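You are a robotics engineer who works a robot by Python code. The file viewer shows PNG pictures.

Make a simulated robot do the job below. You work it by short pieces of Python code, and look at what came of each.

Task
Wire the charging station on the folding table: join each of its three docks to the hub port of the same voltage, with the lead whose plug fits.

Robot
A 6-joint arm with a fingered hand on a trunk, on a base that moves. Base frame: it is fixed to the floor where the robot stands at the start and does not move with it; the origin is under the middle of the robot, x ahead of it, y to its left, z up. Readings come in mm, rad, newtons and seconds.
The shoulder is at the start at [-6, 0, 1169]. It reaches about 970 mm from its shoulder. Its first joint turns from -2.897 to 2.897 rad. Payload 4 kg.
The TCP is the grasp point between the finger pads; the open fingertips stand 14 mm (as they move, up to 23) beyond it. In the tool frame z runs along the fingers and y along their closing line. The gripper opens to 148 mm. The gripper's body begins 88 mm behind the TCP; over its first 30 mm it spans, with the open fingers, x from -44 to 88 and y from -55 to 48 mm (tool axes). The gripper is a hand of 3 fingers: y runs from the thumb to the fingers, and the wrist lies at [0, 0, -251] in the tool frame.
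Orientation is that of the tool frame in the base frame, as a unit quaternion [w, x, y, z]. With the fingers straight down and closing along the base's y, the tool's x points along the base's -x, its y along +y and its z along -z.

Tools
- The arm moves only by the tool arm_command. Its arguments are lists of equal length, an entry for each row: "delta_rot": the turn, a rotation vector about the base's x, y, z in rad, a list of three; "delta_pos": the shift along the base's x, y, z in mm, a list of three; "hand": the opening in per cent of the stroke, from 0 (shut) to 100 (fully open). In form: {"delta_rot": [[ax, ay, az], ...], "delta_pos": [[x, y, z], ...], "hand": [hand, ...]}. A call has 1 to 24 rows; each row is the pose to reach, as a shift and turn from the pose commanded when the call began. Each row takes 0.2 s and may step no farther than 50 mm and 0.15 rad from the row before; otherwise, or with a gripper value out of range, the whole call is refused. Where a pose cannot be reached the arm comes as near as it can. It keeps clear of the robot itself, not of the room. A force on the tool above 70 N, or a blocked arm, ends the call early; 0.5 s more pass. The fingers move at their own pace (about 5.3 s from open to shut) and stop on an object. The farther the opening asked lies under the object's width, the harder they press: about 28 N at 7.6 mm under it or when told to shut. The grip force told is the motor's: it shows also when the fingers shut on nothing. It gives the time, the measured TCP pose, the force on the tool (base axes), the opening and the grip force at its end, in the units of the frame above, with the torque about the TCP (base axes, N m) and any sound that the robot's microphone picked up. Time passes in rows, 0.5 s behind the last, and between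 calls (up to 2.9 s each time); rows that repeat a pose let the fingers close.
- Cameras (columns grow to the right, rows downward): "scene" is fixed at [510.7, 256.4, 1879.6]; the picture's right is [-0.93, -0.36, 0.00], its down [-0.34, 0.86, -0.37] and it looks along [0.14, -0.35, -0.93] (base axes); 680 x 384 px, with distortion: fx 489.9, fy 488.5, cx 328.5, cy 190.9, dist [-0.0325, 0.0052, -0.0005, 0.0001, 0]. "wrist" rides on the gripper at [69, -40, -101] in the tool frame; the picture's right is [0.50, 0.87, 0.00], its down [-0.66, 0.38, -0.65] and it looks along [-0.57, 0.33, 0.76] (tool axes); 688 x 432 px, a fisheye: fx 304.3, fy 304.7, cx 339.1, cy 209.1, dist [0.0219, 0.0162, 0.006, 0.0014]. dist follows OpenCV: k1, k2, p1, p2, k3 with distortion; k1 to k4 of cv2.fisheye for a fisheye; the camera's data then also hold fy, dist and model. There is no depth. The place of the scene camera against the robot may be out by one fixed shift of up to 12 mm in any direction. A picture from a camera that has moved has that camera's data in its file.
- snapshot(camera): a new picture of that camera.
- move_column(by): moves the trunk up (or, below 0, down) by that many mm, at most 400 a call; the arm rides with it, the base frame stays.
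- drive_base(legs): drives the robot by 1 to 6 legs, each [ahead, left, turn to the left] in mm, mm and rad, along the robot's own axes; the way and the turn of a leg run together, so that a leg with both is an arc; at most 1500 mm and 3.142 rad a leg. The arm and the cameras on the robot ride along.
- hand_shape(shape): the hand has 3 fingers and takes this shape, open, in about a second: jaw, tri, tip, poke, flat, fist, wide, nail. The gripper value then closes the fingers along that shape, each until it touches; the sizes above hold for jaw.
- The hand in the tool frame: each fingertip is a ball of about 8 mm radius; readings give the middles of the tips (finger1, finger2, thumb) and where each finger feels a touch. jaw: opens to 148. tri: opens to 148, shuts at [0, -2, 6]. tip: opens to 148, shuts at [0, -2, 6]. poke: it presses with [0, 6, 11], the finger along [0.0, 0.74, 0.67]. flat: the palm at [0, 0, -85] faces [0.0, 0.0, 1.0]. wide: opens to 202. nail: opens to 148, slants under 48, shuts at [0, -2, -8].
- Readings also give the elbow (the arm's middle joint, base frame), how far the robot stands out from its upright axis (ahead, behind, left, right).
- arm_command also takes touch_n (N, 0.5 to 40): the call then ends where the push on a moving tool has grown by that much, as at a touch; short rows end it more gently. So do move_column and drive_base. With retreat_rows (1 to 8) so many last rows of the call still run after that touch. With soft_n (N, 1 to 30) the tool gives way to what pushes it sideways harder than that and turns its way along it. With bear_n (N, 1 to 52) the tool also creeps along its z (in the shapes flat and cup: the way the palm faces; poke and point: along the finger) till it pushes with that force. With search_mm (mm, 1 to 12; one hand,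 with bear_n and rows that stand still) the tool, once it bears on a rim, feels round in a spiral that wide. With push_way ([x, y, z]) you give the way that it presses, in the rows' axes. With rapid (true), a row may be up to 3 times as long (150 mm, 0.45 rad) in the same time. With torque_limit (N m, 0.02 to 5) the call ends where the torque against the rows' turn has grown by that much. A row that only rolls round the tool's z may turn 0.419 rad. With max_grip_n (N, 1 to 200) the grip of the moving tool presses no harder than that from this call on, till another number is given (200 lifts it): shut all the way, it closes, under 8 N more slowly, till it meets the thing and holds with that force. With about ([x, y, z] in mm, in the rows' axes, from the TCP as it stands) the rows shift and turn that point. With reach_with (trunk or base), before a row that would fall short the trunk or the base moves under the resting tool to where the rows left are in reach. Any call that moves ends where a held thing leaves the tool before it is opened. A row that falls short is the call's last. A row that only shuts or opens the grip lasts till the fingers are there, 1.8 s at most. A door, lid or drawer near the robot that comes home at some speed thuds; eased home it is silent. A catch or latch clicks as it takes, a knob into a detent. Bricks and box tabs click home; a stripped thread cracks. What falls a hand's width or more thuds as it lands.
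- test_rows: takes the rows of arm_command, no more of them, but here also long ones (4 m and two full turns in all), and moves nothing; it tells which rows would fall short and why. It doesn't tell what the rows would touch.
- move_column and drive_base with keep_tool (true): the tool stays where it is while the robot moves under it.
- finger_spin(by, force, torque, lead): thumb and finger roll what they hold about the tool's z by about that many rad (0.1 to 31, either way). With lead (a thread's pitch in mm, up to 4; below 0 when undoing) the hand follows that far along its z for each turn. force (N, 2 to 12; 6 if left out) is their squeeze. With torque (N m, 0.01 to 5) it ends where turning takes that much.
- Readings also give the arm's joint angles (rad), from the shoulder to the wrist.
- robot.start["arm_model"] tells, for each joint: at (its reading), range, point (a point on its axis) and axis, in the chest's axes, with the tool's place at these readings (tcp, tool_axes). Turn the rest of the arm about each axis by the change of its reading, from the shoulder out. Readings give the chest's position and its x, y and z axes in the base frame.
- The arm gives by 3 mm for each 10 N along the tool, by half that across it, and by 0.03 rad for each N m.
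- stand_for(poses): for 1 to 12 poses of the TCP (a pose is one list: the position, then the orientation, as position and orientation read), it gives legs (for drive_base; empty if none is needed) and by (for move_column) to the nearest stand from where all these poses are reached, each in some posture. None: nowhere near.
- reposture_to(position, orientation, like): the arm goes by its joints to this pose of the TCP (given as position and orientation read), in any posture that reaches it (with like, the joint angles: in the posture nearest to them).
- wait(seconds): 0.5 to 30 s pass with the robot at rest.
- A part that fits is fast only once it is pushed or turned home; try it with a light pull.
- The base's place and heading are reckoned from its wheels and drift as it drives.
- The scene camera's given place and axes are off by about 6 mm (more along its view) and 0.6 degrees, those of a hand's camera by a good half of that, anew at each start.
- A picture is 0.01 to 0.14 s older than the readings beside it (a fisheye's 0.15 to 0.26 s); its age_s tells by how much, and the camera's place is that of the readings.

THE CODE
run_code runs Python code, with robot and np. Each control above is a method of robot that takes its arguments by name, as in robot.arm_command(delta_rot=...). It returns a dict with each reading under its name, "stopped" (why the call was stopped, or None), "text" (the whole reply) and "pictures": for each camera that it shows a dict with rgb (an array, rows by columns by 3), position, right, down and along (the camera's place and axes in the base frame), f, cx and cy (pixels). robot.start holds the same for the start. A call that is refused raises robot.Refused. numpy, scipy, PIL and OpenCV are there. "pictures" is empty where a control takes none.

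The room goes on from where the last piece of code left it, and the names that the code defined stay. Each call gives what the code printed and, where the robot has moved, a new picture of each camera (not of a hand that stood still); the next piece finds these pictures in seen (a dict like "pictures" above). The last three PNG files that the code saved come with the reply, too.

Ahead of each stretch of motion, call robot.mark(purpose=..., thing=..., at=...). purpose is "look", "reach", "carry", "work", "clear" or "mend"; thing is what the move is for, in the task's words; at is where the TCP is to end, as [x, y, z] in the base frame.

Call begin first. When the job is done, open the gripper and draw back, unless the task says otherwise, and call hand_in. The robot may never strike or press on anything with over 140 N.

Request:
begin()

```text
The code runs in /workdir/runs/start0.
time: 0.0
position: [270.2, -302.6, 1094.1]
orientation: [0.0, 0.001, 1.0, 0.0]
wrist_force: [0.2, -0.7, -0.1]
torque: [-0.01, 0.01, -0.02]
grip_width: 148.0
gripper_force: 0.1
shape: jaw
fingertips: [[71.3, 40.8, 5.9], [-71.2, 40.5, 6.1], [0.3, -81.3, 6.1]]
joint angles: [0.852, 0.161, 0.0, 2.028, 0.065, 0.909, -2.461]
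elbow: [81.2, -73.9, 1527.6]
trunk travel left (down, up): [-317.0, 0.0]
robot x, y, heading: [-7.9, -0.5, -0.001]
stands out: [353.0, 260.0, 337.0, 393.0]
chest position: [-34.6, 0.9, 1171.1]
chest axes: [[0.9978, 0.0, -0.067], [0.0, 1.0, 0.0], [0.067, 0.0, 0.9978]]
at 0 s; pictures: scene, wrist
```

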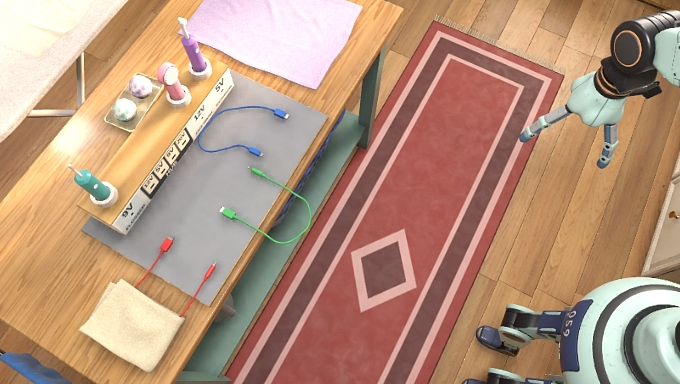

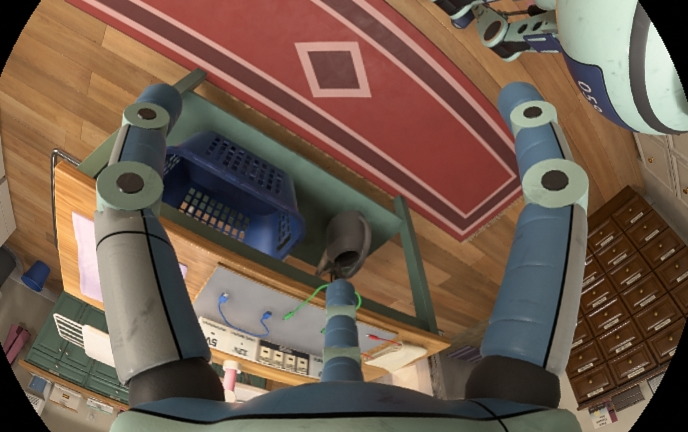

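```python
import cv2, json
from PIL import Image
s=robot.start
for k,v in s.items():
    if k!='pictures': print(k, v)
for c,p in s['pictures'].items():
    print(c,{k:v for k,v in p.items() if k!='rgb'})
def crop(img,x0,y0,x1,y1,sc,name):
    im=Image.fromarray(img[y0:y1,x0:x1]).resize(((x1-x0)*sc,(y1-y0)*sc),Image.LANCZOS); im.save(name)
sc=s['pictures']['scene']['rgb']
crop(sc,60,0,360,384,4,'a.png')
crop(sc,100,60,260,240,7,'b.png')
crop(s['pictures']['wrist']['rgb'],170,250,450,420,5,'c.png')
```

```text
stopped None
text time: 0.0
position: [270.2, -302.6, 1094.1]
orientation: [0.0, 0.001, 1.0, 0.0]
wrist_force: [0.2, -0.7, -0.1]
torque: [-0.01, 0.01, -0.02]
grip_width: 148.0
gripper_force: 0.1
shape: jaw
fingertips: [[71.3, 40.8, 5.9], [-71.2, 40.5, 6.1], [0.3, -81.3, 6.1]]
joint angles: [0.852, 0.161, 0.0, 2.028, 0.065, 0.909, -2.461]
elbow: [81.2, -73.9, 1527.6]
trunk travel left (down, up): [-317.0, 0.0]
robot x, y, heading: [-7.9, -0.5, -0.001]
stands out: [353.0, 260.0, 337.0, 393.0]
chest position: [-34.6, 0.9, 1171.1]
chest axes: [[0.9978, 0.0, -0.067], [0.0, 1.0, 0.0], [0.067, 0.0, 0.9978]]
time 0.0
position [270.2, -302.6, 1094.1]
orientation [0.0, 0.001, 1.0, 0.0]
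wrist_force [0.2, -0.7, -0.1]
torque [-0.01, 0.01, -0.02]
grip_width 148.0
gripper_force 0.1
shape jaw
fingertips [[71.3, 40.8, 5.9], [-71.2, 40.5, 6.1], [0.3, -81.3, 6.1]]
joint angles [0.852, 0.161, 0.0, 2.028, 0.065, 0.909, -2.461]
elbow [81.2, -73.9, 1527.6]
trunk travel left (down, up) [-317.0, 0.0]
robot x, y, heading [-7.9, -0.5, -0.001]
stands out [353.0, 260.0, 337.0, 393.0]
chest position [-34.6, 0.9, 1171.1]
chest axes [[0.9978, 0.0, -0.067], [0.0, 1.0, 0.0], [0.067, 0.0, 0.9978]]
arm_model {'at': [0.85242, 0.16109, 0.0, 2.0286, 0.06388, 0.90862, -2.46144], 'range': [[-2.86234, 2.86234], [-1.46608, 2.05949], [0.0, 0.0], [0.03491, 2.56563], [-2.86234, 2.86234], [-2.00713, 2.00713], [-3.00197, 3.00197]], 'point': [[30.0, 0.0, -167.5], [30.0, 0.0, 0.0], [41.9, -13.6, 110.9], [94.2, -73.5, 363.4], [168.0, -157.9, 330.3], [294.0, -302.0, 193.9], [298.7, -302.0, 124.1]], 'axis': [[0.0, 0.0, -1.0], [0.7529, 0.6581, 0.0], [0.0, 0.0, 0.0], [0.7529, 0.6581, 0.0], [0.536, -0.6133, -0.5802], [0.7758, 0.6289, 0.052], [0.067, -0.0001, -0.9978]], 'slides': [False, False, False, False, False, False, False], 'tcp': [310.8, -302.1, -56.2], 'tool_axes': [[-0.9978, 0.0, -0.067], [0.0, 1.0, -0.0001], [0.067, -0.0001, -0.9978]]}
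scene {'position': array([ 510.7,  256.4, 1879.6]), 'right': array([-0.9313, -0.3643,  0.    ]), 'down': array([-0.3379,  0.8637, -0.3741]), 'along': array([ 0.1363, -0.3483, -0.9274]), 'f': 489.9, 'cx': 328.5, 'cy': 190.9, 'fy': 488.5, 'dist': array([-0.0325,  0.0052, -0.0005,  0.0001,  0.    ]), 'model': 'radial', 'age_s': 0.105}
wrist {'position': array([ 201.7, -343. , 1195.1]), 'right': array([-0.4991,  0.8665, -0.0014]), 'down': array([0.6551, 0.3784, 0.654 ]), 'along': array([ 0.5672,  0.3256, -0.7565]), 'f': 304.3, 'cx': 339.1, 'cy': 209.1, 'fy': 304.7, 'dist': array([0.0219, 0.0162, 0.006 , 0.0014]), 'model': 'fisheye', 'age_s': 0.187}
at 0 s; pictures: a.png, b.png, c.png
```

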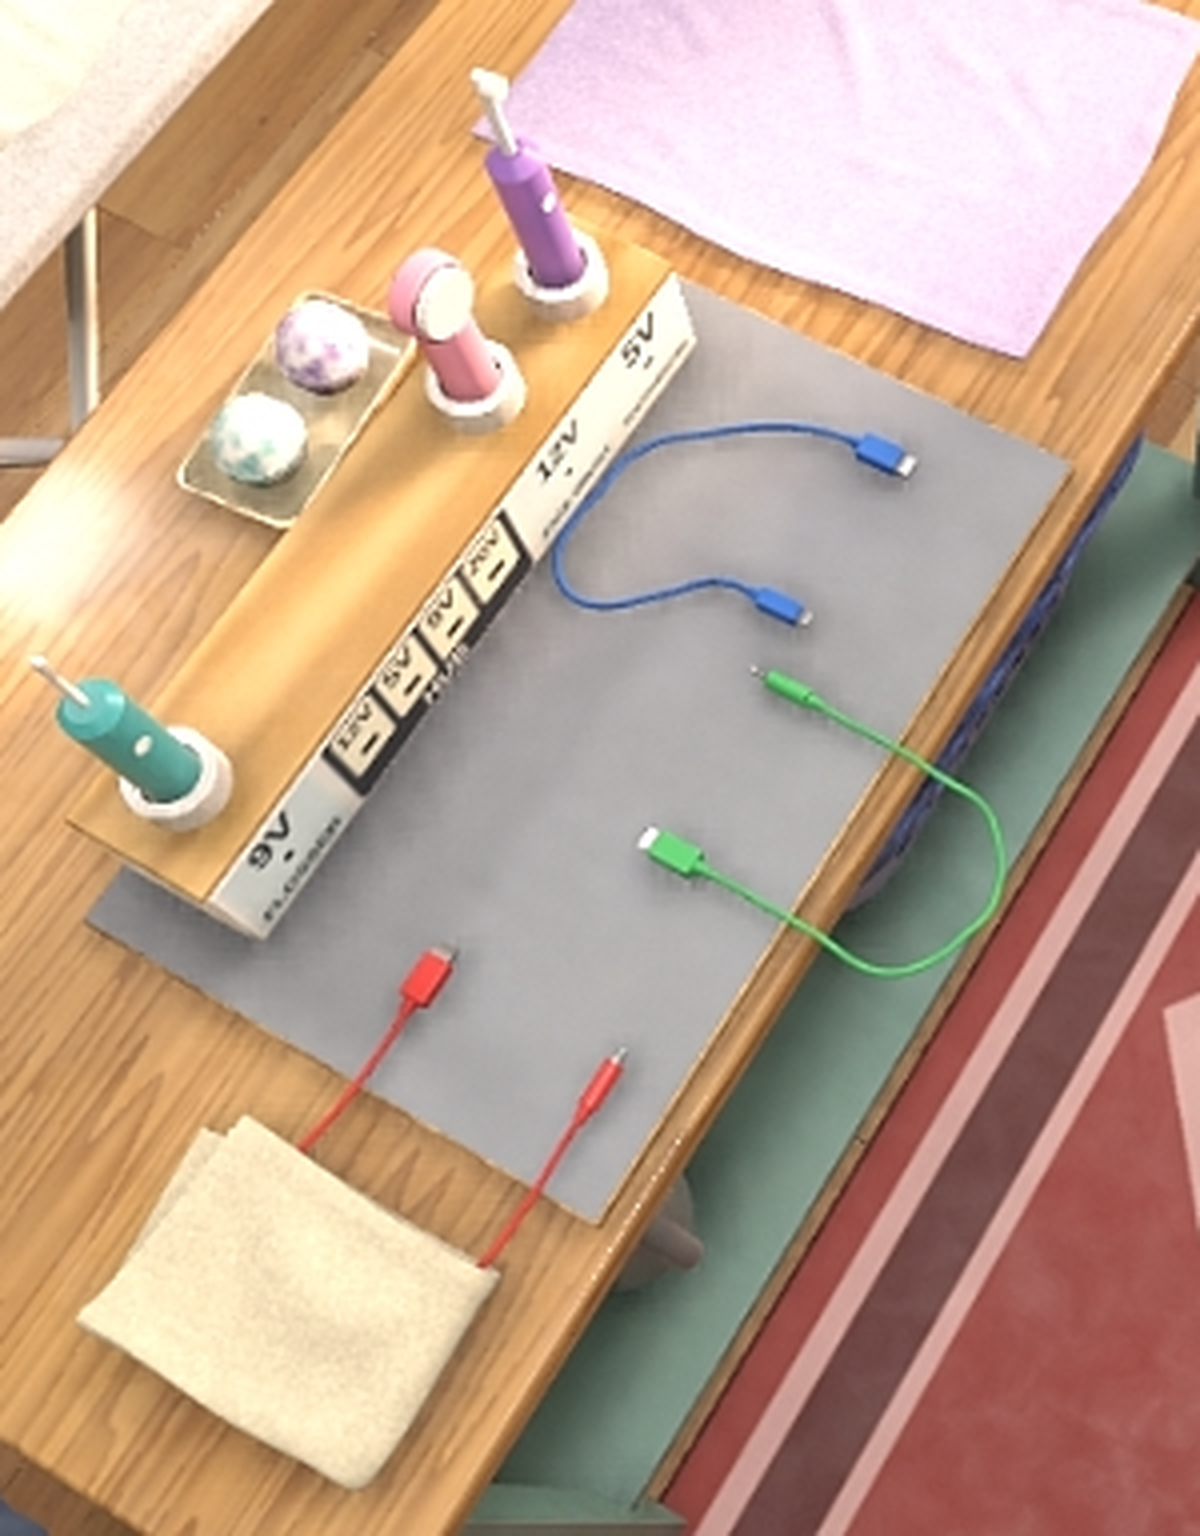

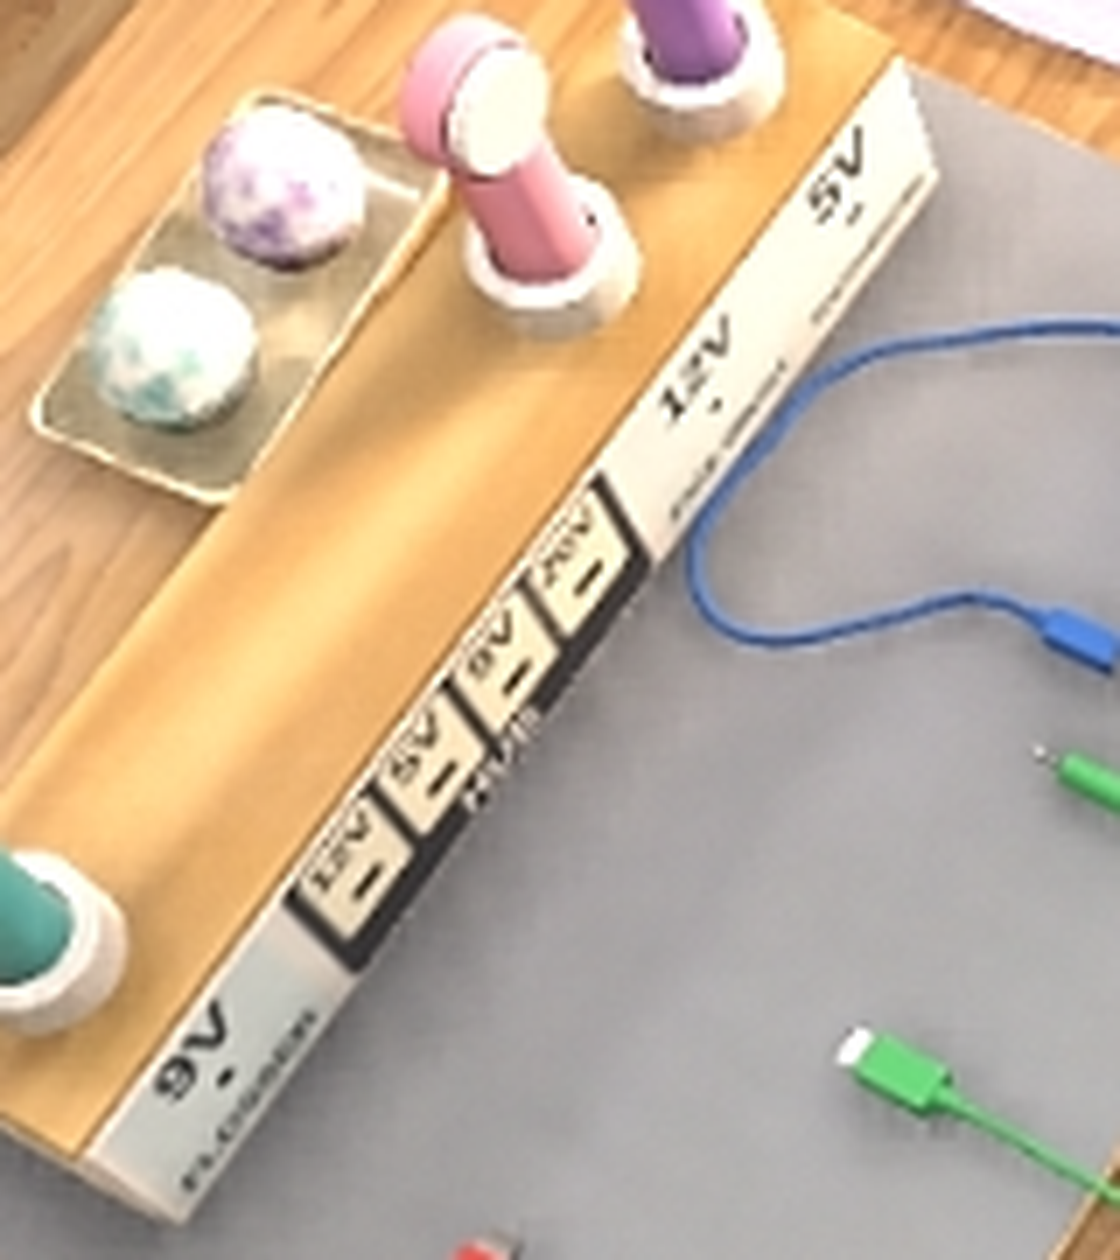

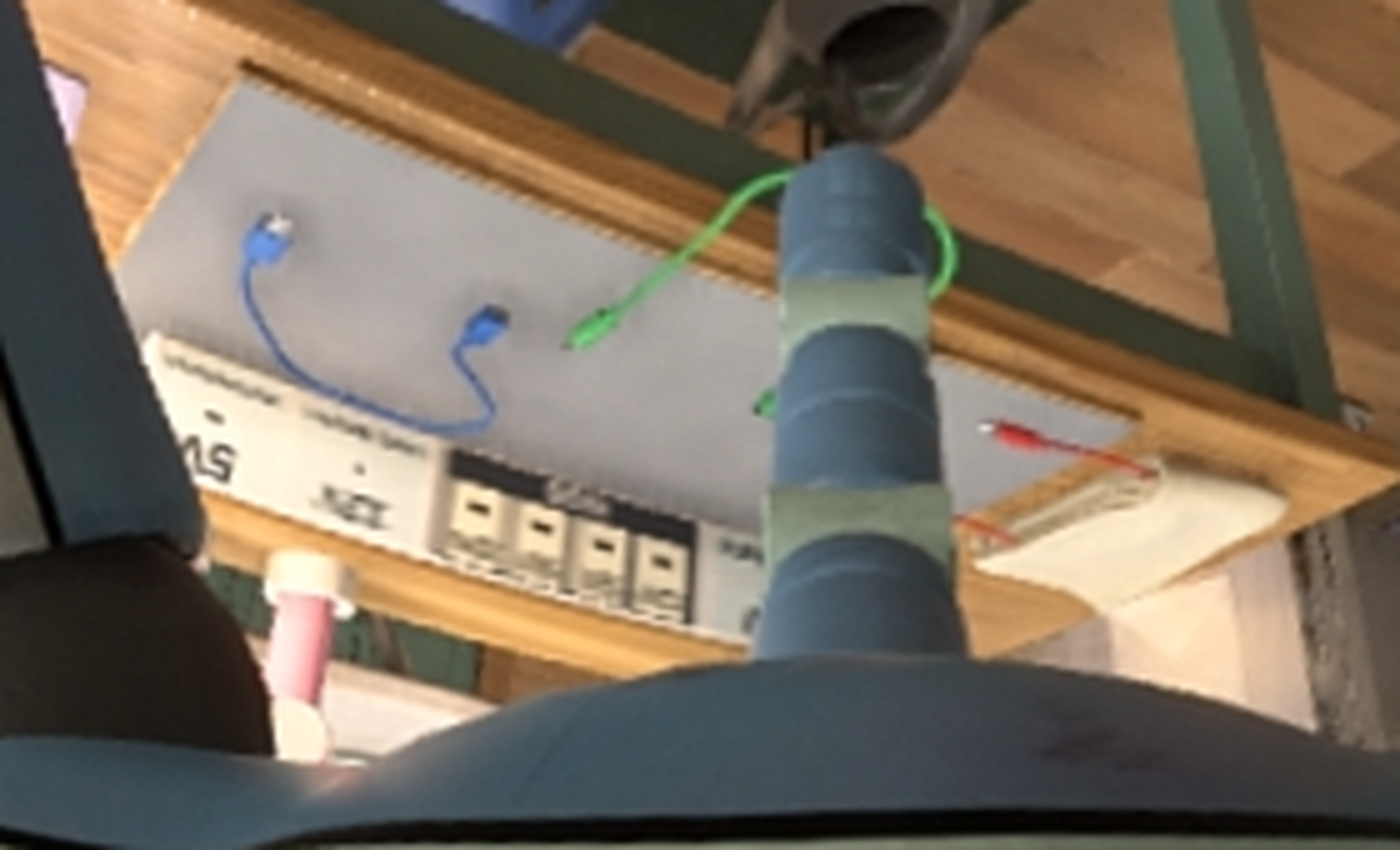

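```python
from scipy.spatial.transform import Rotation as Rot
from scipy.optimize import least_squares
np.set_printoptions(precision=2,suppress=True,linewidth=160)
def Kof(p): return np.array([[p['f'],0,p['cx']],[0,p['fy'],p['cy']],[0,0,1.]])
def Rof(p):
    M=np.array([p['right'],p['down'],p['along']]).T
    U,S,Vt=np.linalg.svd(M); return U@Vt
def ray(p,uv):
    pts=np.array(uv,float).reshape(-1,1,2)
    if p['model']=='fisheye':
        x=(pts[:,0,0]-p['cx'])/p['f']; y=(pts[:,0,1]-p['cy'])/p['fy']; td=np.hypot(x,y); k=p['dist']; t=td.copy()
        for _ in range(20):
            f=t*(1+k[0]*t**2+k[1]*t**4+k[2]*t**6+k[3]*t**8)-td
            df=1+3*k[0]*t**2+5*k[1]*t**4+7*k[2]*t**6+9*k[3]*t**8
            t-=f/df
        d=np.stack([np.sin(t)*x/np.maximum(td,1e-9),np.sin(t)*y/np.maximum(td,1e-9),np.cos(t)],1)
    else:
        u=cv2.undistortPoints(pts,Kof(p),np.array(p['dist']))[:,0]
        d=np.c_[u,np.ones(len(u))]; d/=np.linalg.norm(d,axis=1)[:,None]
    d=d@Rof(p).T
    return d[0] if np.ndim(uv)==1 else d
def proj(p,X):
    X=np.array(X,float); one=X.ndim==1; X=X.reshape(-1,3)
    c=(X-p['position'])@Rof(p); k=p['dist']
    if p['model']=='fisheye':
        r=np.hypot(c[:,0],c[:,1]); t=np.arctan2(r,c[:,2]); td=t*(1+k[0]*t**2+k[1]*t**4+k[2]*t**6+k[3]*t**8)
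        uv=np.c_[p['cx']+p['f']*td*c[:,0]/r,p['cy']+p['fy']*td*c[:,1]/r]
    else:
        uv=cv2.projectPoints(c.reshape(-1,1,3),np.zeros(3),np.zeros(3),Kof(p),np.array(k))[0][:,0]
    return uv[0] if one else uv
def onz(p,uv,z):
    d=ray(p,uv); return p['position']+d*((z-p['position'][2])/d[...,2])[...,None] if d.ndim>1 else p['position']+d*(z-p['position'][2])/d[2]
def tri(obs):
    A=np.zeros((3,3));b=np.zeros(3)
    for p,uv in obs:
        d=ray(p,uv);M=np.eye(3)-np.outer(d,d);A+=M;b+=M@p['position']
    X=np.linalg.solve(A,b)
    return X,[float(np.linalg.norm(np.cross(X-p['position'],ray(p,uv))).round(1)) for p,uv in obs]
def snap(cam,n=8):
    ims=[]
    for i in range(n):
        r=robot.snapshot(camera=cam); p=r['pictures'][cam]; ims.append(p['rgb'].astype(float))
    p=dict(p); p['rgb']=np.clip(np.mean(ims,0),0,255).astype(np.uint8); p['fl']=np.mean(ims,0)
    p['position']=np.array(p['position'],float)
    return p,r
S0,r=snap('scene'); W0,r=snap('wrist')
print(r['text'])
a=lambda x,y:(60+(x+.5)/4-.5,(y+.5)/4-.5)
b=lambda x,y:(100+(x+.5)/7-.5,60+(y+.5)/7-.5)
c=lambda x,y:(170+(x+.5)/5-.5,250+(y+.5)/5-.5)
pairs={'mat FR':(a(1070,465),c(243,75)),'mat FL':(a(597,1224),c(1140,420)),'d5':(b(854,213),c(214,416)),'d12':(b(716,404),c(359,468)),
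'h20':(b(589,577),c(479,508)),'h9':(b(517,677),c(541,527)),'h5':(b(443,779),c(603,545)),'h12':(b(370,884),c(661,561)),
'blueA':(a(878,453),c(268,243)),'blueC':(a(780,606),c(484,328)),'grn':(a(788,686),c(592,330)),'red':(a(603,1085),c(1015,436)),'corner':(b(937,176),c(152,336))}
for k,(u,v) in pairs.items(): print(k,tri([(S0,u),(W0,v)]))
crop(S0['rgb'],200,90,320,250,8,'a.png')
crop(S0['rgb'],70,220,230,380,7,'b.png')
```

```text
taken
mat FR (array([ 741.73, -325.2 ,  821.31]), [2.3, 2.3])
mat FL (array([809.75, 198.4 , 813.23]), [0.1, 0.1])
d5 (array([1000.1 , -276.47,  862.39]), [2.5, 2.5])
d12 (array([1010.3 , -190.51,  862.1 ]), [2.2, 2.2])
h20 (array([1019.91, -115.86,  861.86]), [1.9, 1.9])
h9 (array([1025.71,  -75.02,  860.86]), [1.1, 1.1])
h5 (array([1031.08,  -33.53,  860.38]), [1.0, 1.0])
h12 (array([1036.21,    7.23,  859.49]), [0.2, 0.2])
blueA (array([ 853.38, -285.25,  830.3 ]), [2.1, 2.1])
blueC (array([ 866.66, -168.8 ,  829.32]), [0.8, 0.8])
grn (array([ 840.13, -122.31,  828.03]), [1.6, 1.6])
red (array([837.21, 129.97, 825.25]), [0.3, 0.3])
corner (array([ 995.21, -319.87,  830.17]), [1.3, 1.3])
at 0 s; pictures: a.png, b.png
```

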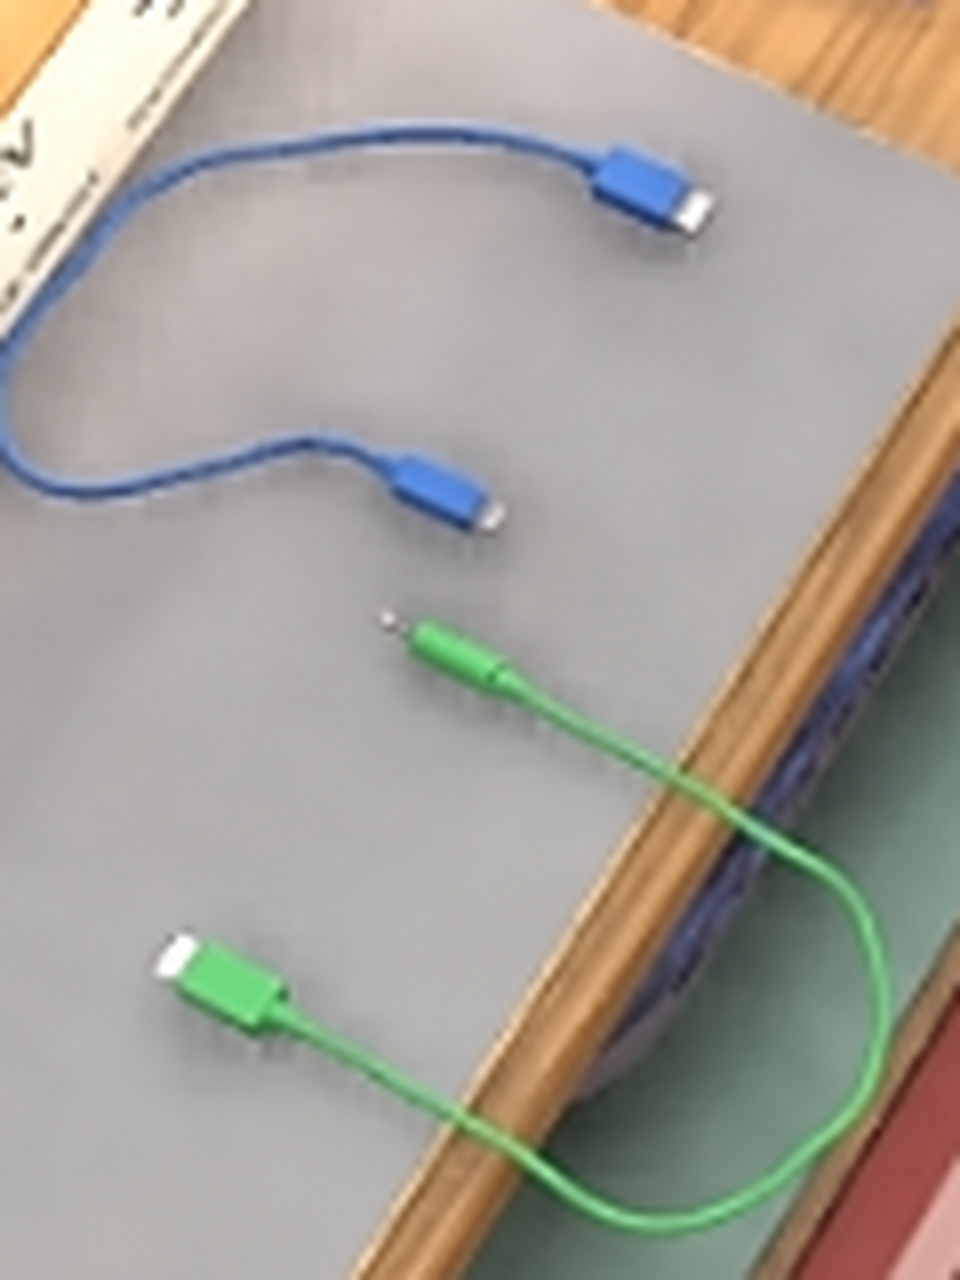

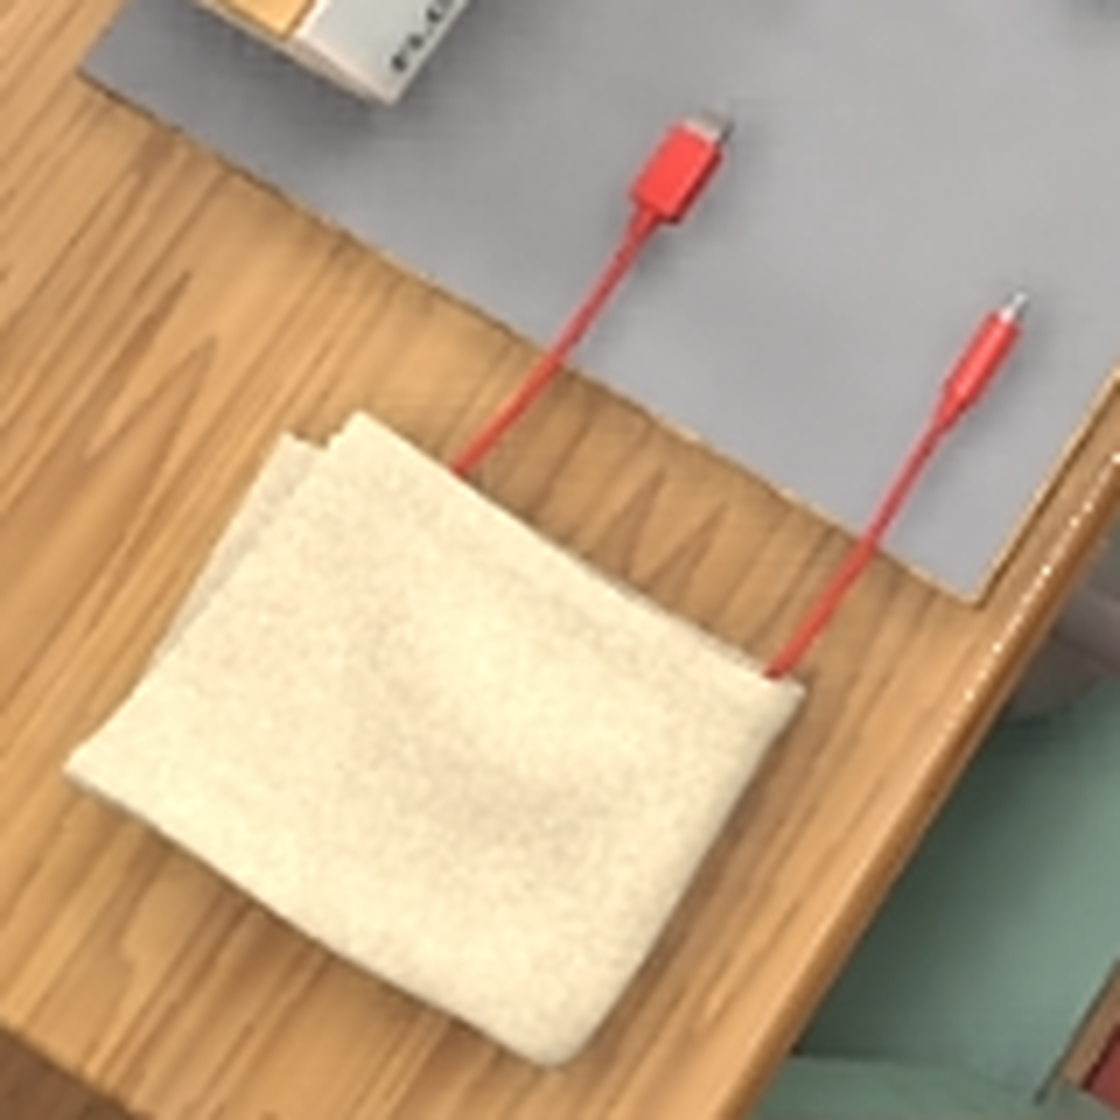

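```python
crop(S0['rgb'],440,240,680,384,5,'a.png')
crop(S0['rgb'],500,0,680,180,6,'b.png')
for nm,uv,z in [('foot',(476,335),40),('foot',(476,335),100),('body',(560,345),700),('body',(560,345),1000),('edge1',(403,10),825),('edge2',(176,383),825),('edge3',(290,196),825)]:
    print(nm,onz(S0,uv,z))
print('foot',tri([(S0,(484,337)),(W0,(460,17))]))
print('059',tri([(S0,(570,323)),(W0,(617,90))]))
print('pinkhead',tri([(S0,a(443,303)),(W0,c(298,730))]))
print('pinkbase',tri([(S0,a(475,395)),(W0,c(308,585))]))
print('top edge',tri([(S0,b(601,476)),(W0,c(434,560))]), tri([(S0,b(287,893)),(W0,c(689,628))]))
print('bot edge',tri([(S0,b(652,563)),(W0,c(452,450))]), tri([(S0,b(356,975)),(W0,c(697,520))]))
A_=lambda x,y:(200+(x+.5)/8-.5,90+(y+.5)/8-.5)
B_=lambda x,y:(70+(x+.5)/7-.5,220+(y+.5)/7-.5)
bl=np.array([onz(S0,A_(*p),827) for p in [(600,168),(520,143),(430,133),(300,148),(200,165),(130,205),(60,295),(5,365),(0,440),(40,485),(110,492),(220,465),(310,443),(360,455),(398,473)]])
print('blue len',np.linalg.norm(np.diff(bl,axis=0),axis=1).sum());print(bl)
for nm,p in [('bA',[A_(600,168),A_(680,205),A_(708,218)]),('bC',[A_(398,473),A_(478,510),A_(503,520)]),('gB',[A_(500,678),A_(415,633),A_(382,617)]),('gA',[A_(272,1008),A_(190,965),A_(165,950)]),('rA',[B_(655,208),B_(698,137),B_(715,112)]),('rB',[B_(955,400),B_(1005,318),B_(1020,293)])]:
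    q=onz(S0,np.array(p),830);print(nm,q.ravel(),np.linalg.norm(np.diff(q,axis=0),axis=1),np.degrees(np.arctan2(*(q[2]-q[0])[[1,0]])))
print('cloth',onz(S0,np.array([B_(360,412),B_(803,685),B_(560,1065),B_(65,770)]),838))
```

```text
foot [  74.84 -102.     40.  ]
foot [ 89.06 -90.31 100.  ]
body [ 41.75 -21.78 700.  ]
body [ 161.02   48.97 1000.  ]
edge1 [ 670.84 -713.93  825.  ]
edge2 [799.53 362.94 825.  ]
edge3 [743.93 -95.41 825.  ]
foot (array([104.81, -42.08, 347.8 ]), [18.5, 18.5])
059 (array([ 98.4 , -23.75, 901.88]), [12.7, 12.7])
pinkhead (array([1047.4 , -191.94, 1007.96]), [3.9, 3.9])
pinkbase (array([1058.16, -194.5 ,  918.82]), [1.6, 1.6])
top edge (array([1015.06, -137.33,  900.79]), [0.4, 0.4]) (array([1038.85,   29.11,  898.08]), [0.5, 0.5])
bot edge (array([1016.12, -138.49,  832.95]), [2.6, 2.6]) (array([1041.21,   30.45,  825.46]), [1.4, 1.4])
blue len 375.72260164608133
[[ 868.8  -291.11  827.  ]
 [ 895.69 -290.33  827.  ]
 [ 923.37 -283.45  827.  ]
 [ 958.91 -263.79  827.  ]
 [ 985.32 -246.94  827.  ]
 [ 999.27 -226.1   827.  ]
 [1005.14 -189.64  827.  ]
 [1009.79 -161.7   827.  ]
 [ 999.47 -138.17  827.  ]
 [ 981.27 -128.94  827.  ]
 [ 960.55 -134.49  827.  ]
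 [ 933.68 -154.72  827.  ]
 [ 911.59 -171.32  827.  ]
 [ 895.79 -173.12  827.  ]
 [ 882.56 -171.77  827.  ]]
bA [ 867.78 -289.55  830.    839.44 -286.4   830.    829.58 -285.29  830.  ] [28.51  9.93] 173.63127870396718
bC [ 881.5  -170.55  830.    854.02 -168.    830.    845.7  -167.68  830.  ] [27.59  8.33] 175.41248803586672
gB [ 825.27 -120.25  830.    854.59 -124.38  830.    865.85 -125.56  830.  ] [29.61 11.32] -7.459510414250809
gA [843.36  -3.09 830.   870.74  -6.29 830.   879.4   -7.79 830.  ] [27.57  8.78] -7.423297397713283
rA [954.81 125.67 830.   953.19  99.91 830.   952.06  90.54 830.  ] [25.81  9.45] -94.47886634236414
rB [838.63 145.78 830.   835.7  116.8  830.   834.86 107.9  830.  ] [29.13  8.94] -95.68769897747678
cloth [[1005.4   217.66  838.  ]
 [ 839.89  240.57  838.  ]
 [ 855.53  362.44  838.  ]
 [1033.24  344.44  838.  ]]
at 0 s; pictures: a.png, b.png
```

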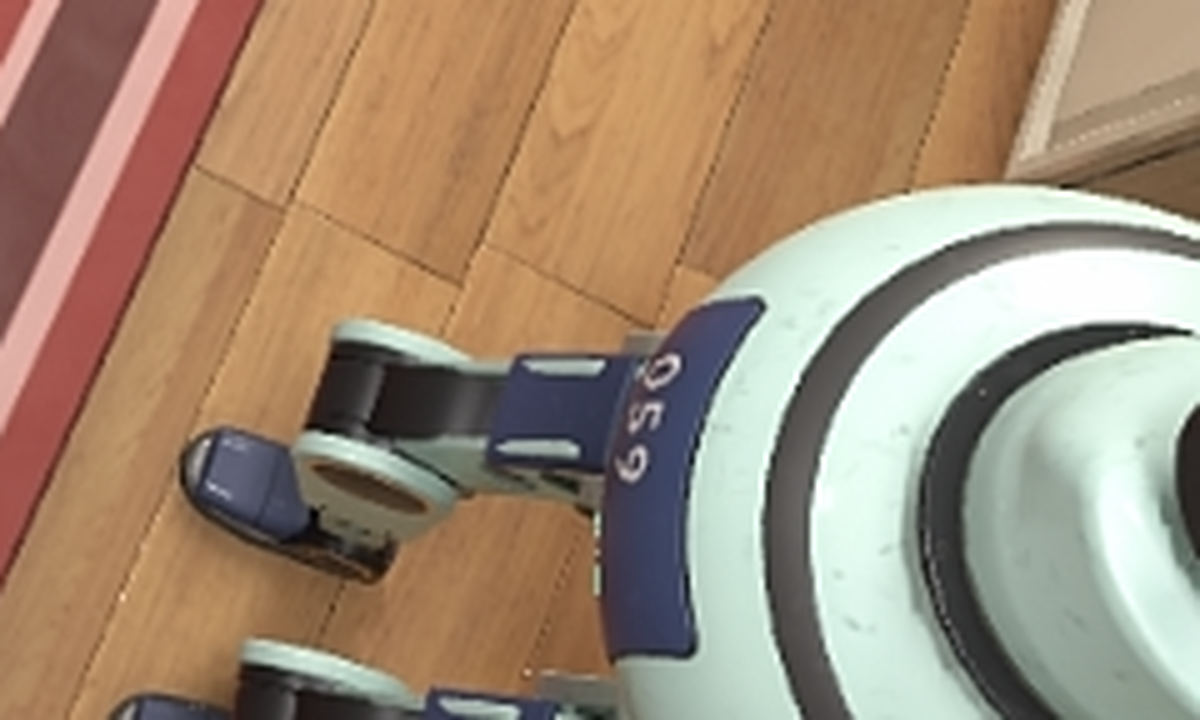

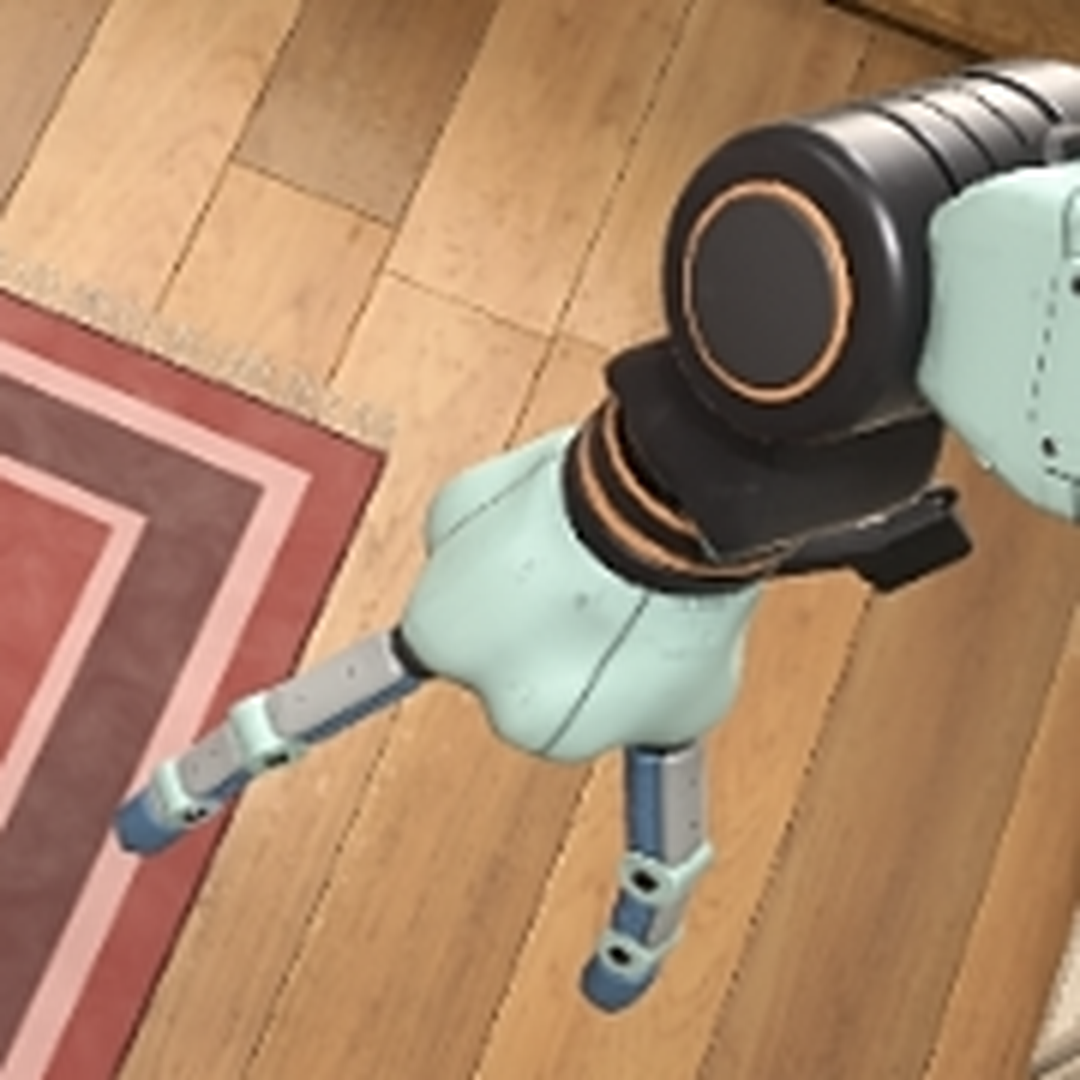

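```python
AM=s['arm_model']; IDX=[0,1,3,4,5,6]
q0=np.array(AM['at']); PT=np.array(AM['point']); AX=np.array(AM['axis']); RG=np.array(AM['range'])
def fk(q,chest):
    R=np.eye(3);t=np.zeros(3);pts=[]
    for i in IDX:
        Ri=Rot.from_rotvec(AX[i]/np.linalg.norm(AX[i])*(q[i]-q0[i])).as_matrix()
        pts.append(R@PT[i]+t)
        t=R@(PT[i]-Ri@PT[i])+t; R=R@Ri
    cp,cR=chest
    return cp+cR@(R@np.array(AM['tcp'])+t), cR@R@np.array(AM['tool_axes']).T,[cp+cR@p for p in pts]
def chest_of(r): return np.array(r['chest position']),np.array(r['chest axes']).T
def Rq(o): return Rot.from_quat([o[1],o[2],o[3],o[0]]).as_matrix()
def qR(R):
    x=Rot.from_matrix(R).as_quat(); return [float(x[3]),float(x[0]),float(x[1]),float(x[2])]
print(fk(np.array(s['joint angles']),chest_of(s))[:2])
def ik(P,R,chest,qi):
    def f(x):
        q=np.zeros(7);q[IDX]=x;p,r,_=fk(q,chest)
        return np.r_[(p-P)/250,Rot.from_matrix(r@R.T).as_rotvec(),1e-3*(x-np.array(qi)[IDX])]
    o=least_squares(f,np.array(qi)[IDX]);q=np.zeros(7);q[IDX]=o.x
    return q,float(np.linalg.norm(o.fun[:6]))
Rz=lambda a:Rot.from_rotvec([0,0,a]).as_matrix()
def Rtilt(psi,th):
    # plug heading psi; tool leans th from vertical, thumb in front/above
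    f=np.array([np.cos(psi),np.sin(psi),0]);u=np.array([0,0,1.])
    z=f*np.sin(th)-u*np.cos(th); y=-(f*np.cos(th)+u*np.sin(th)); return np.array([np.cross(y,z),y,z]).T
def chest_at(x,y,h):
    cp,cR=chest_of(s); return np.array([x,y,0])+Rz(h)@(cp-np.array([-7.9,-.5,0])),Rz(h)@cR
D=np.radians; PS=-0.13
for base in [(330,-60,-.13),(330,40,-.13),(380,100,-.13)]:
    ch=chest_at(*base);print(base)
    for nm,P,R,qi in [('bA vert',[853,-288,835],Rtilt(PS+D(-90),0),[0,.7,0,1.5,0,.5,0]),('bA vert2',[853,-288,835],Rtilt(PS+D(90),0),[0,.7,0,1.5,0,.5,0]),('bC vert',[868,-169,835],Rtilt(PS+D(90),0),[0,.7,0,1.5,0,.5,0]),
      ('gB',[832,-121,843],Rtilt(PS,D(52)),None),('gA',[850,-4,843],Rtilt(PS,D(52)),None),('d5',[978,-273,875],Rtilt(PS,D(52)),None),('h5',[1009,-30,875],Rtilt(PS,D(52)),None),('d9',[1024,85,875],Rtilt(PS,D(52)),None),
      ('rA',[954,120,843],Rtilt(D(-95),D(50)),None),('rB',[838,140,843],Rtilt(D(-95),D(50)),None)]:
        q,e=ik(np.array(P,float),R,ch,qi or [0,.7,0,2,0,-.6,0]);print('  ',nm,q,round(e,3))
```

```text
(array([ 272.17, -301.06, 1094.41]), array([[-1.,  0.,  0.],
       [ 0.,  1.,  0.],
       [-0.,  0., -1.]]))
(330, -60, -0.13)
   bA vert [ 0.28  0.93  0.    1.52  0.03  0.63 -1.88] 0.0
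   bA vert2 [0.28 0.93 0.   1.52 0.03 0.63 1.26] 0.0
   bC vert [0.07 0.88 0.   1.62 0.01 0.57 1.49] 0.0
   gB [-0.01  0.92  0.    2.35  0.01 -1.1  -3.14] 0.0
   gA [-0.36  0.92  0.    2.27  0.35 -1.02 -3.12] 0.0
   d5 [ 0.26  0.93  0.    1.8  -0.4  -0.59 -2.95] 0.0
   h5 [-0.24  0.92  0.    1.82  0.36 -0.59 -3.31] 0.0
   d9 [-0.45  0.98  0.    1.66  0.75 -0.56 -3.55] 0.0
   rA [-0.65  1.63  0.    0.21 -0.74  1.73 -0.91] 0.09
   rB [-0.76  1.3   0.    0.97 -0.65  1.52 -0.56] 0.0
(330, 40, -0.13)
   bA vert [ 0.43  1.03  0.    1.29  0.04  0.76 -2.03] 0.0
   bA vert2 [0.43 1.03 0.   1.29 0.04 0.76 1.11] 0.0
   bC vert [0.24 0.94 0.   1.49 0.03 0.65 1.31] 0.0
   gB [ 0.28  0.92  0.    2.27 -0.28 -1.02 -3.16] 0.0
   gA [-0.07  0.92  0.    2.3   0.06 -1.05 -3.14] 0.0
   d5 [ 0.43  0.99  0.    1.62 -0.76 -0.53 -2.71] 0.0
   h5 [-0.04  0.92  0.    1.82  0.05 -0.58 -3.17] 0.0
   d9 [-0.27  0.94  0.    1.76  0.42 -0.56 -3.36] 0.0
   rA [-0.52  1.47  0.    0.58 -0.78  1.56 -0.86] 0.0
   rB [-0.63  1.16  0.    1.3  -0.76  1.31 -0.51] 0.0
(380, 100, -0.13)
   bA vert [ 0.56  1.02  0.    1.32  0.05  0.75 -2.17] 0.0
   bA vert2 [0.56 1.02 0.   1.32 0.05 0.75 0.98] 0.0
   bC vert [0.38 0.9  0.   1.58 0.04 0.6  1.16] 0.0
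   gB [ 0.51  0.93  0.    2.3  -0.49 -1.05 -3.19] 0.0
   gA [ 0.15  0.93  0.    2.41 -0.13 -1.17 -3.17] 0.0
   d5 [ 0.58  0.99  0.    1.64 -0.94 -0.59 -2.64] 0.0
   h5 [ 0.11  0.88  0.    1.96 -0.14 -0.68 -3.09] 0.0
   d9 [-0.15  0.88  0.    1.95  0.2  -0.68 -3.21] 0.0
   rA [-0.47  1.22  0.    1.15 -0.84  1.3  -0.65] 0.0
   rB [-0.57  1.04  0.    1.63 -0.85  1.15 -0.37] 0.0
at 0 s; pictures: none, as the robot has not moved
```

```python
robot.mark(purpose="reach",thing="blue lead on the folding table",at=[638,-250,1094])
r=robot.drive_base(legs=[[368,52,0]])
print(r['text'])
W1,_=snap('wrist'); S1,_=snap('scene')
crop(W1['rgb'],100,100,600,432,3,'a.png')
```

```text
time: 2.7
position: [633.1, -254.5, 1092.7]
orientation: [0.0, 0.001, 1.0, 0.0]
wrist_force: [-0.7, 0.1, 0.6]
torque: [0.01, 0.02, 0.01]
grip_width: 148.0
gripper_force: 0.2
shape: jaw
fingertips: [[71.3, 40.8, 5.9], [-71.2, 40.5, 6.1], [0.3, -81.3, 6.1]]
joint angles: [0.852, 0.161, 0.0, 2.028, 0.065, 0.909, -2.461]
elbow: [443.2, -26.6, 1528.6]
trunk travel left (down, up): [-317.0, 0.0]
robot x, y, heading: [361.4, 51.6, 0.003]
stands out: [354.0, 260.0, 337.0, 393.0]
chest position: [326.7, 49.2, 1171.8]
chest axes: [[0.9977, 0.0, -0.0675], [0.0, 1.0, 0.0], [0.0675, 0.0, 0.9977]]
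at 3 s; pictures: scene, wrist, a.png
```

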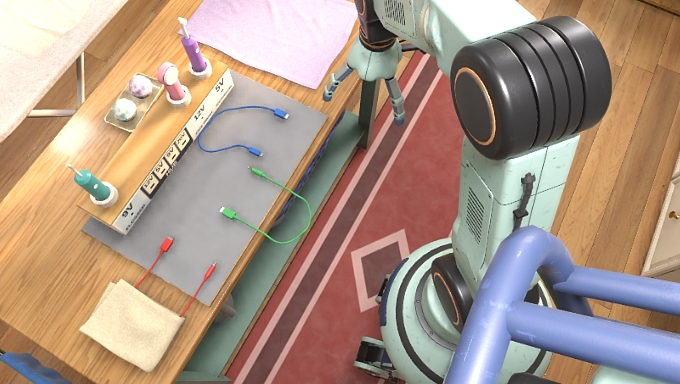

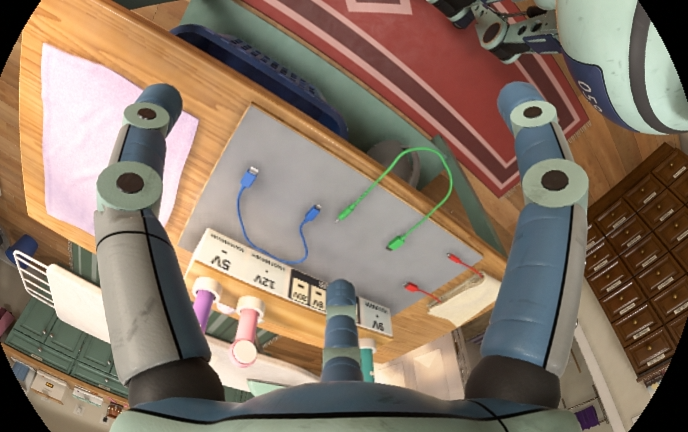

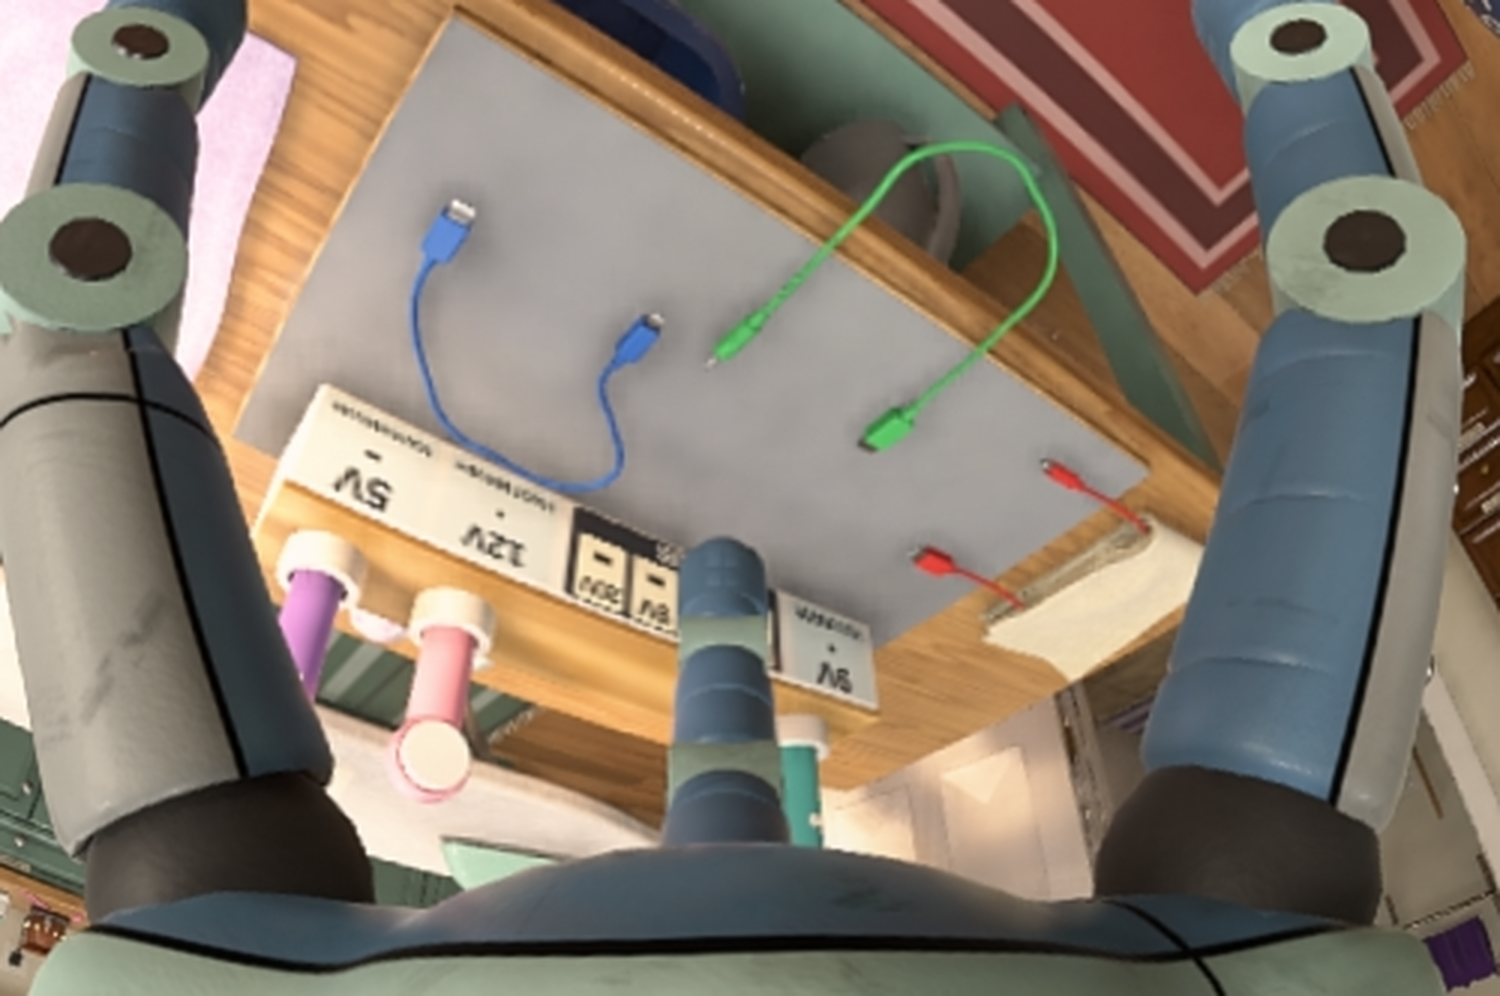

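```python
from scipy.spatial.transform import Slerp
RH=Rz(D(30))   # hand frame (X toward finger1) in the tool frame
def Rh(phi,th=0.0,roll=0.0):
    f=np.array([np.cos(phi),np.sin(phi),0]);u=np.array([0,0,1.])
    z=f*np.sin(th)-u*np.cos(th); x=f*np.cos(th)+u*np.sin(th)
    return Rot.from_rotvec(f*roll).as_matrix()@np.array([x,np.cross(z,x),z]).T@RH.T
class G: pass
G.r=r; G.P=np.array(r['position']); G.R=Rq(r['orientation']); G.h=100.0
def show(r,full=False):
    if full: print(r['text']); return
    print('\n'.join(l for l in r['text'].split('\n') if not l.startswith(('elbow','trunk','robot x','stands','chest axes','shape'))))
def plan(wps,v=35,w=0.12,ease=True):
    # wps: list of (P,R,h); returns rows along the polyline
    Ps=[G.P]+[np.array(x[0],float) for x in wps]; Rs=[G.R]+[x[1] for x in wps]; hs=[G.h]+[x[2] for x in wps]
    T=[0]
    for i in range(len(wps)):
        T.append(T[-1]+max(np.linalg.norm(Ps[i+1]-Ps[i])/v,Rot.from_matrix(Rs[i+1]@Rs[i].T).magnitude()/w,abs(hs[i+1]-hs[i])/3.6,1e-3))
    n=int(np.ceil(T[-1])); ts=np.linspace(0,T[-1],n+1)[1:]
    sl=Slerp(T,Rot.from_matrix(np.array(Rs))); Ps=np.array(Ps)
    return [(np.array([np.interp(t,T,Ps[:,k]) for k in range(3)]),sl(min(t,T[-1])).as_matrix(),float(np.interp(t,T,hs))) for t in ts]
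def args(rows):
    return dict(delta_rot=[Rot.from_matrix(x[1]@G.R.T).as_rotvec().tolist() for x in rows],delta_pos=[(x[0]-G.P).tolist() for x in rows],hand=[float(x[2]) for x in rows])
def run(rows,**kw):
    for i in range(0,len(rows),24):
        ch=rows[i:i+24]
        r=robot.arm_command(**args(ch),**kw); G.r=r
        if r['stopped']:
            print('STOPPED:',r['stopped']); G.P=np.array(r['position']); G.R=Rq(r['orientation']); G.h=ch[-1][2]; return r
        G.P,G.R,G.h=ch[-1]
    return r
def check(rows):
    q=np.array(G.r['joint angles']);ch=chest_of(G.r);out=[]
    for P,R,h in rows:
        q,e=ik(P,R,ch,q);out.append(np.r_[q[IDX],e])
    return np.array(out)
LOG=[]
def wsnap(n=6):
    p,_=snap('wrist',n); p['P']=np.array(G.r['position']); p['R']=Rq(G.r['orientation']); p['tips']=np.array(G.r['fingertips']); LOG.append(p); return p
def err(): print('err pos',np.array(G.r['position'])-G.P,'rot deg',np.degrees(Rot.from_matrix(Rq(G.r['orientation'])@G.R.T).as_rotvec()))
rows=plan([([790,-215,885],Rh(D(118)),100)])
print(check(rows)[[0,-1]])
robot.mark(purpose="reach",thing="blue lead's dock plug",at=[790,-215,885])
r=run(rows);show(r,True);err()
W2=wsnap()
crop(W2['rgb'],170,110,520,410,4,'a.png')
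```

```text
[[ 0.81  0.23  2.03  0.07  0.84 -2.35  0.  ]
 [ 0.55  0.73  1.8   0.07  0.56 -1.61  0.  ]]
time: 5.1
position: [790.8, -213.4, 887.2]
orientation: [-0.001, 0.275, 0.962, 0.0]
wrist_force: [-0.5, 0.4, -0.3]
torque: [-0.01, 0.0, 0.0]
grip_width: 148.0
gripper_force: 0.0
shape: jaw
fingertips: [[71.3, 40.8, 5.9], [-71.2, 40.5, 6.1], [0.3, -81.3, 6.1]]
joint angles: [0.543, 0.721, 0.0, 1.796, 0.065, 0.569, -1.609]
elbow: [608.3, -91.7, 1409.8]
joints allow a turn about the tool's z of: [4.538, -1.396]
trunk travel left (down, up): [-317.0, 0.0]
robot x, y, heading: [361.7, 51.6, 0.003]
stands out: [520.0, 260.0, 337.0, 344.0]
chest position: [326.5, 49.4, 1171.8]
chest axes: [[0.9977, 0.0, -0.0671], [0.0, 1.0, -0.0001], [0.0671, 0.0001, 0.9977]]
err pos [0.8 1.6 2.2] rot deg [0.03 0.11 0.09]
at 5 s; pictures: scene, wrist, a.png
```

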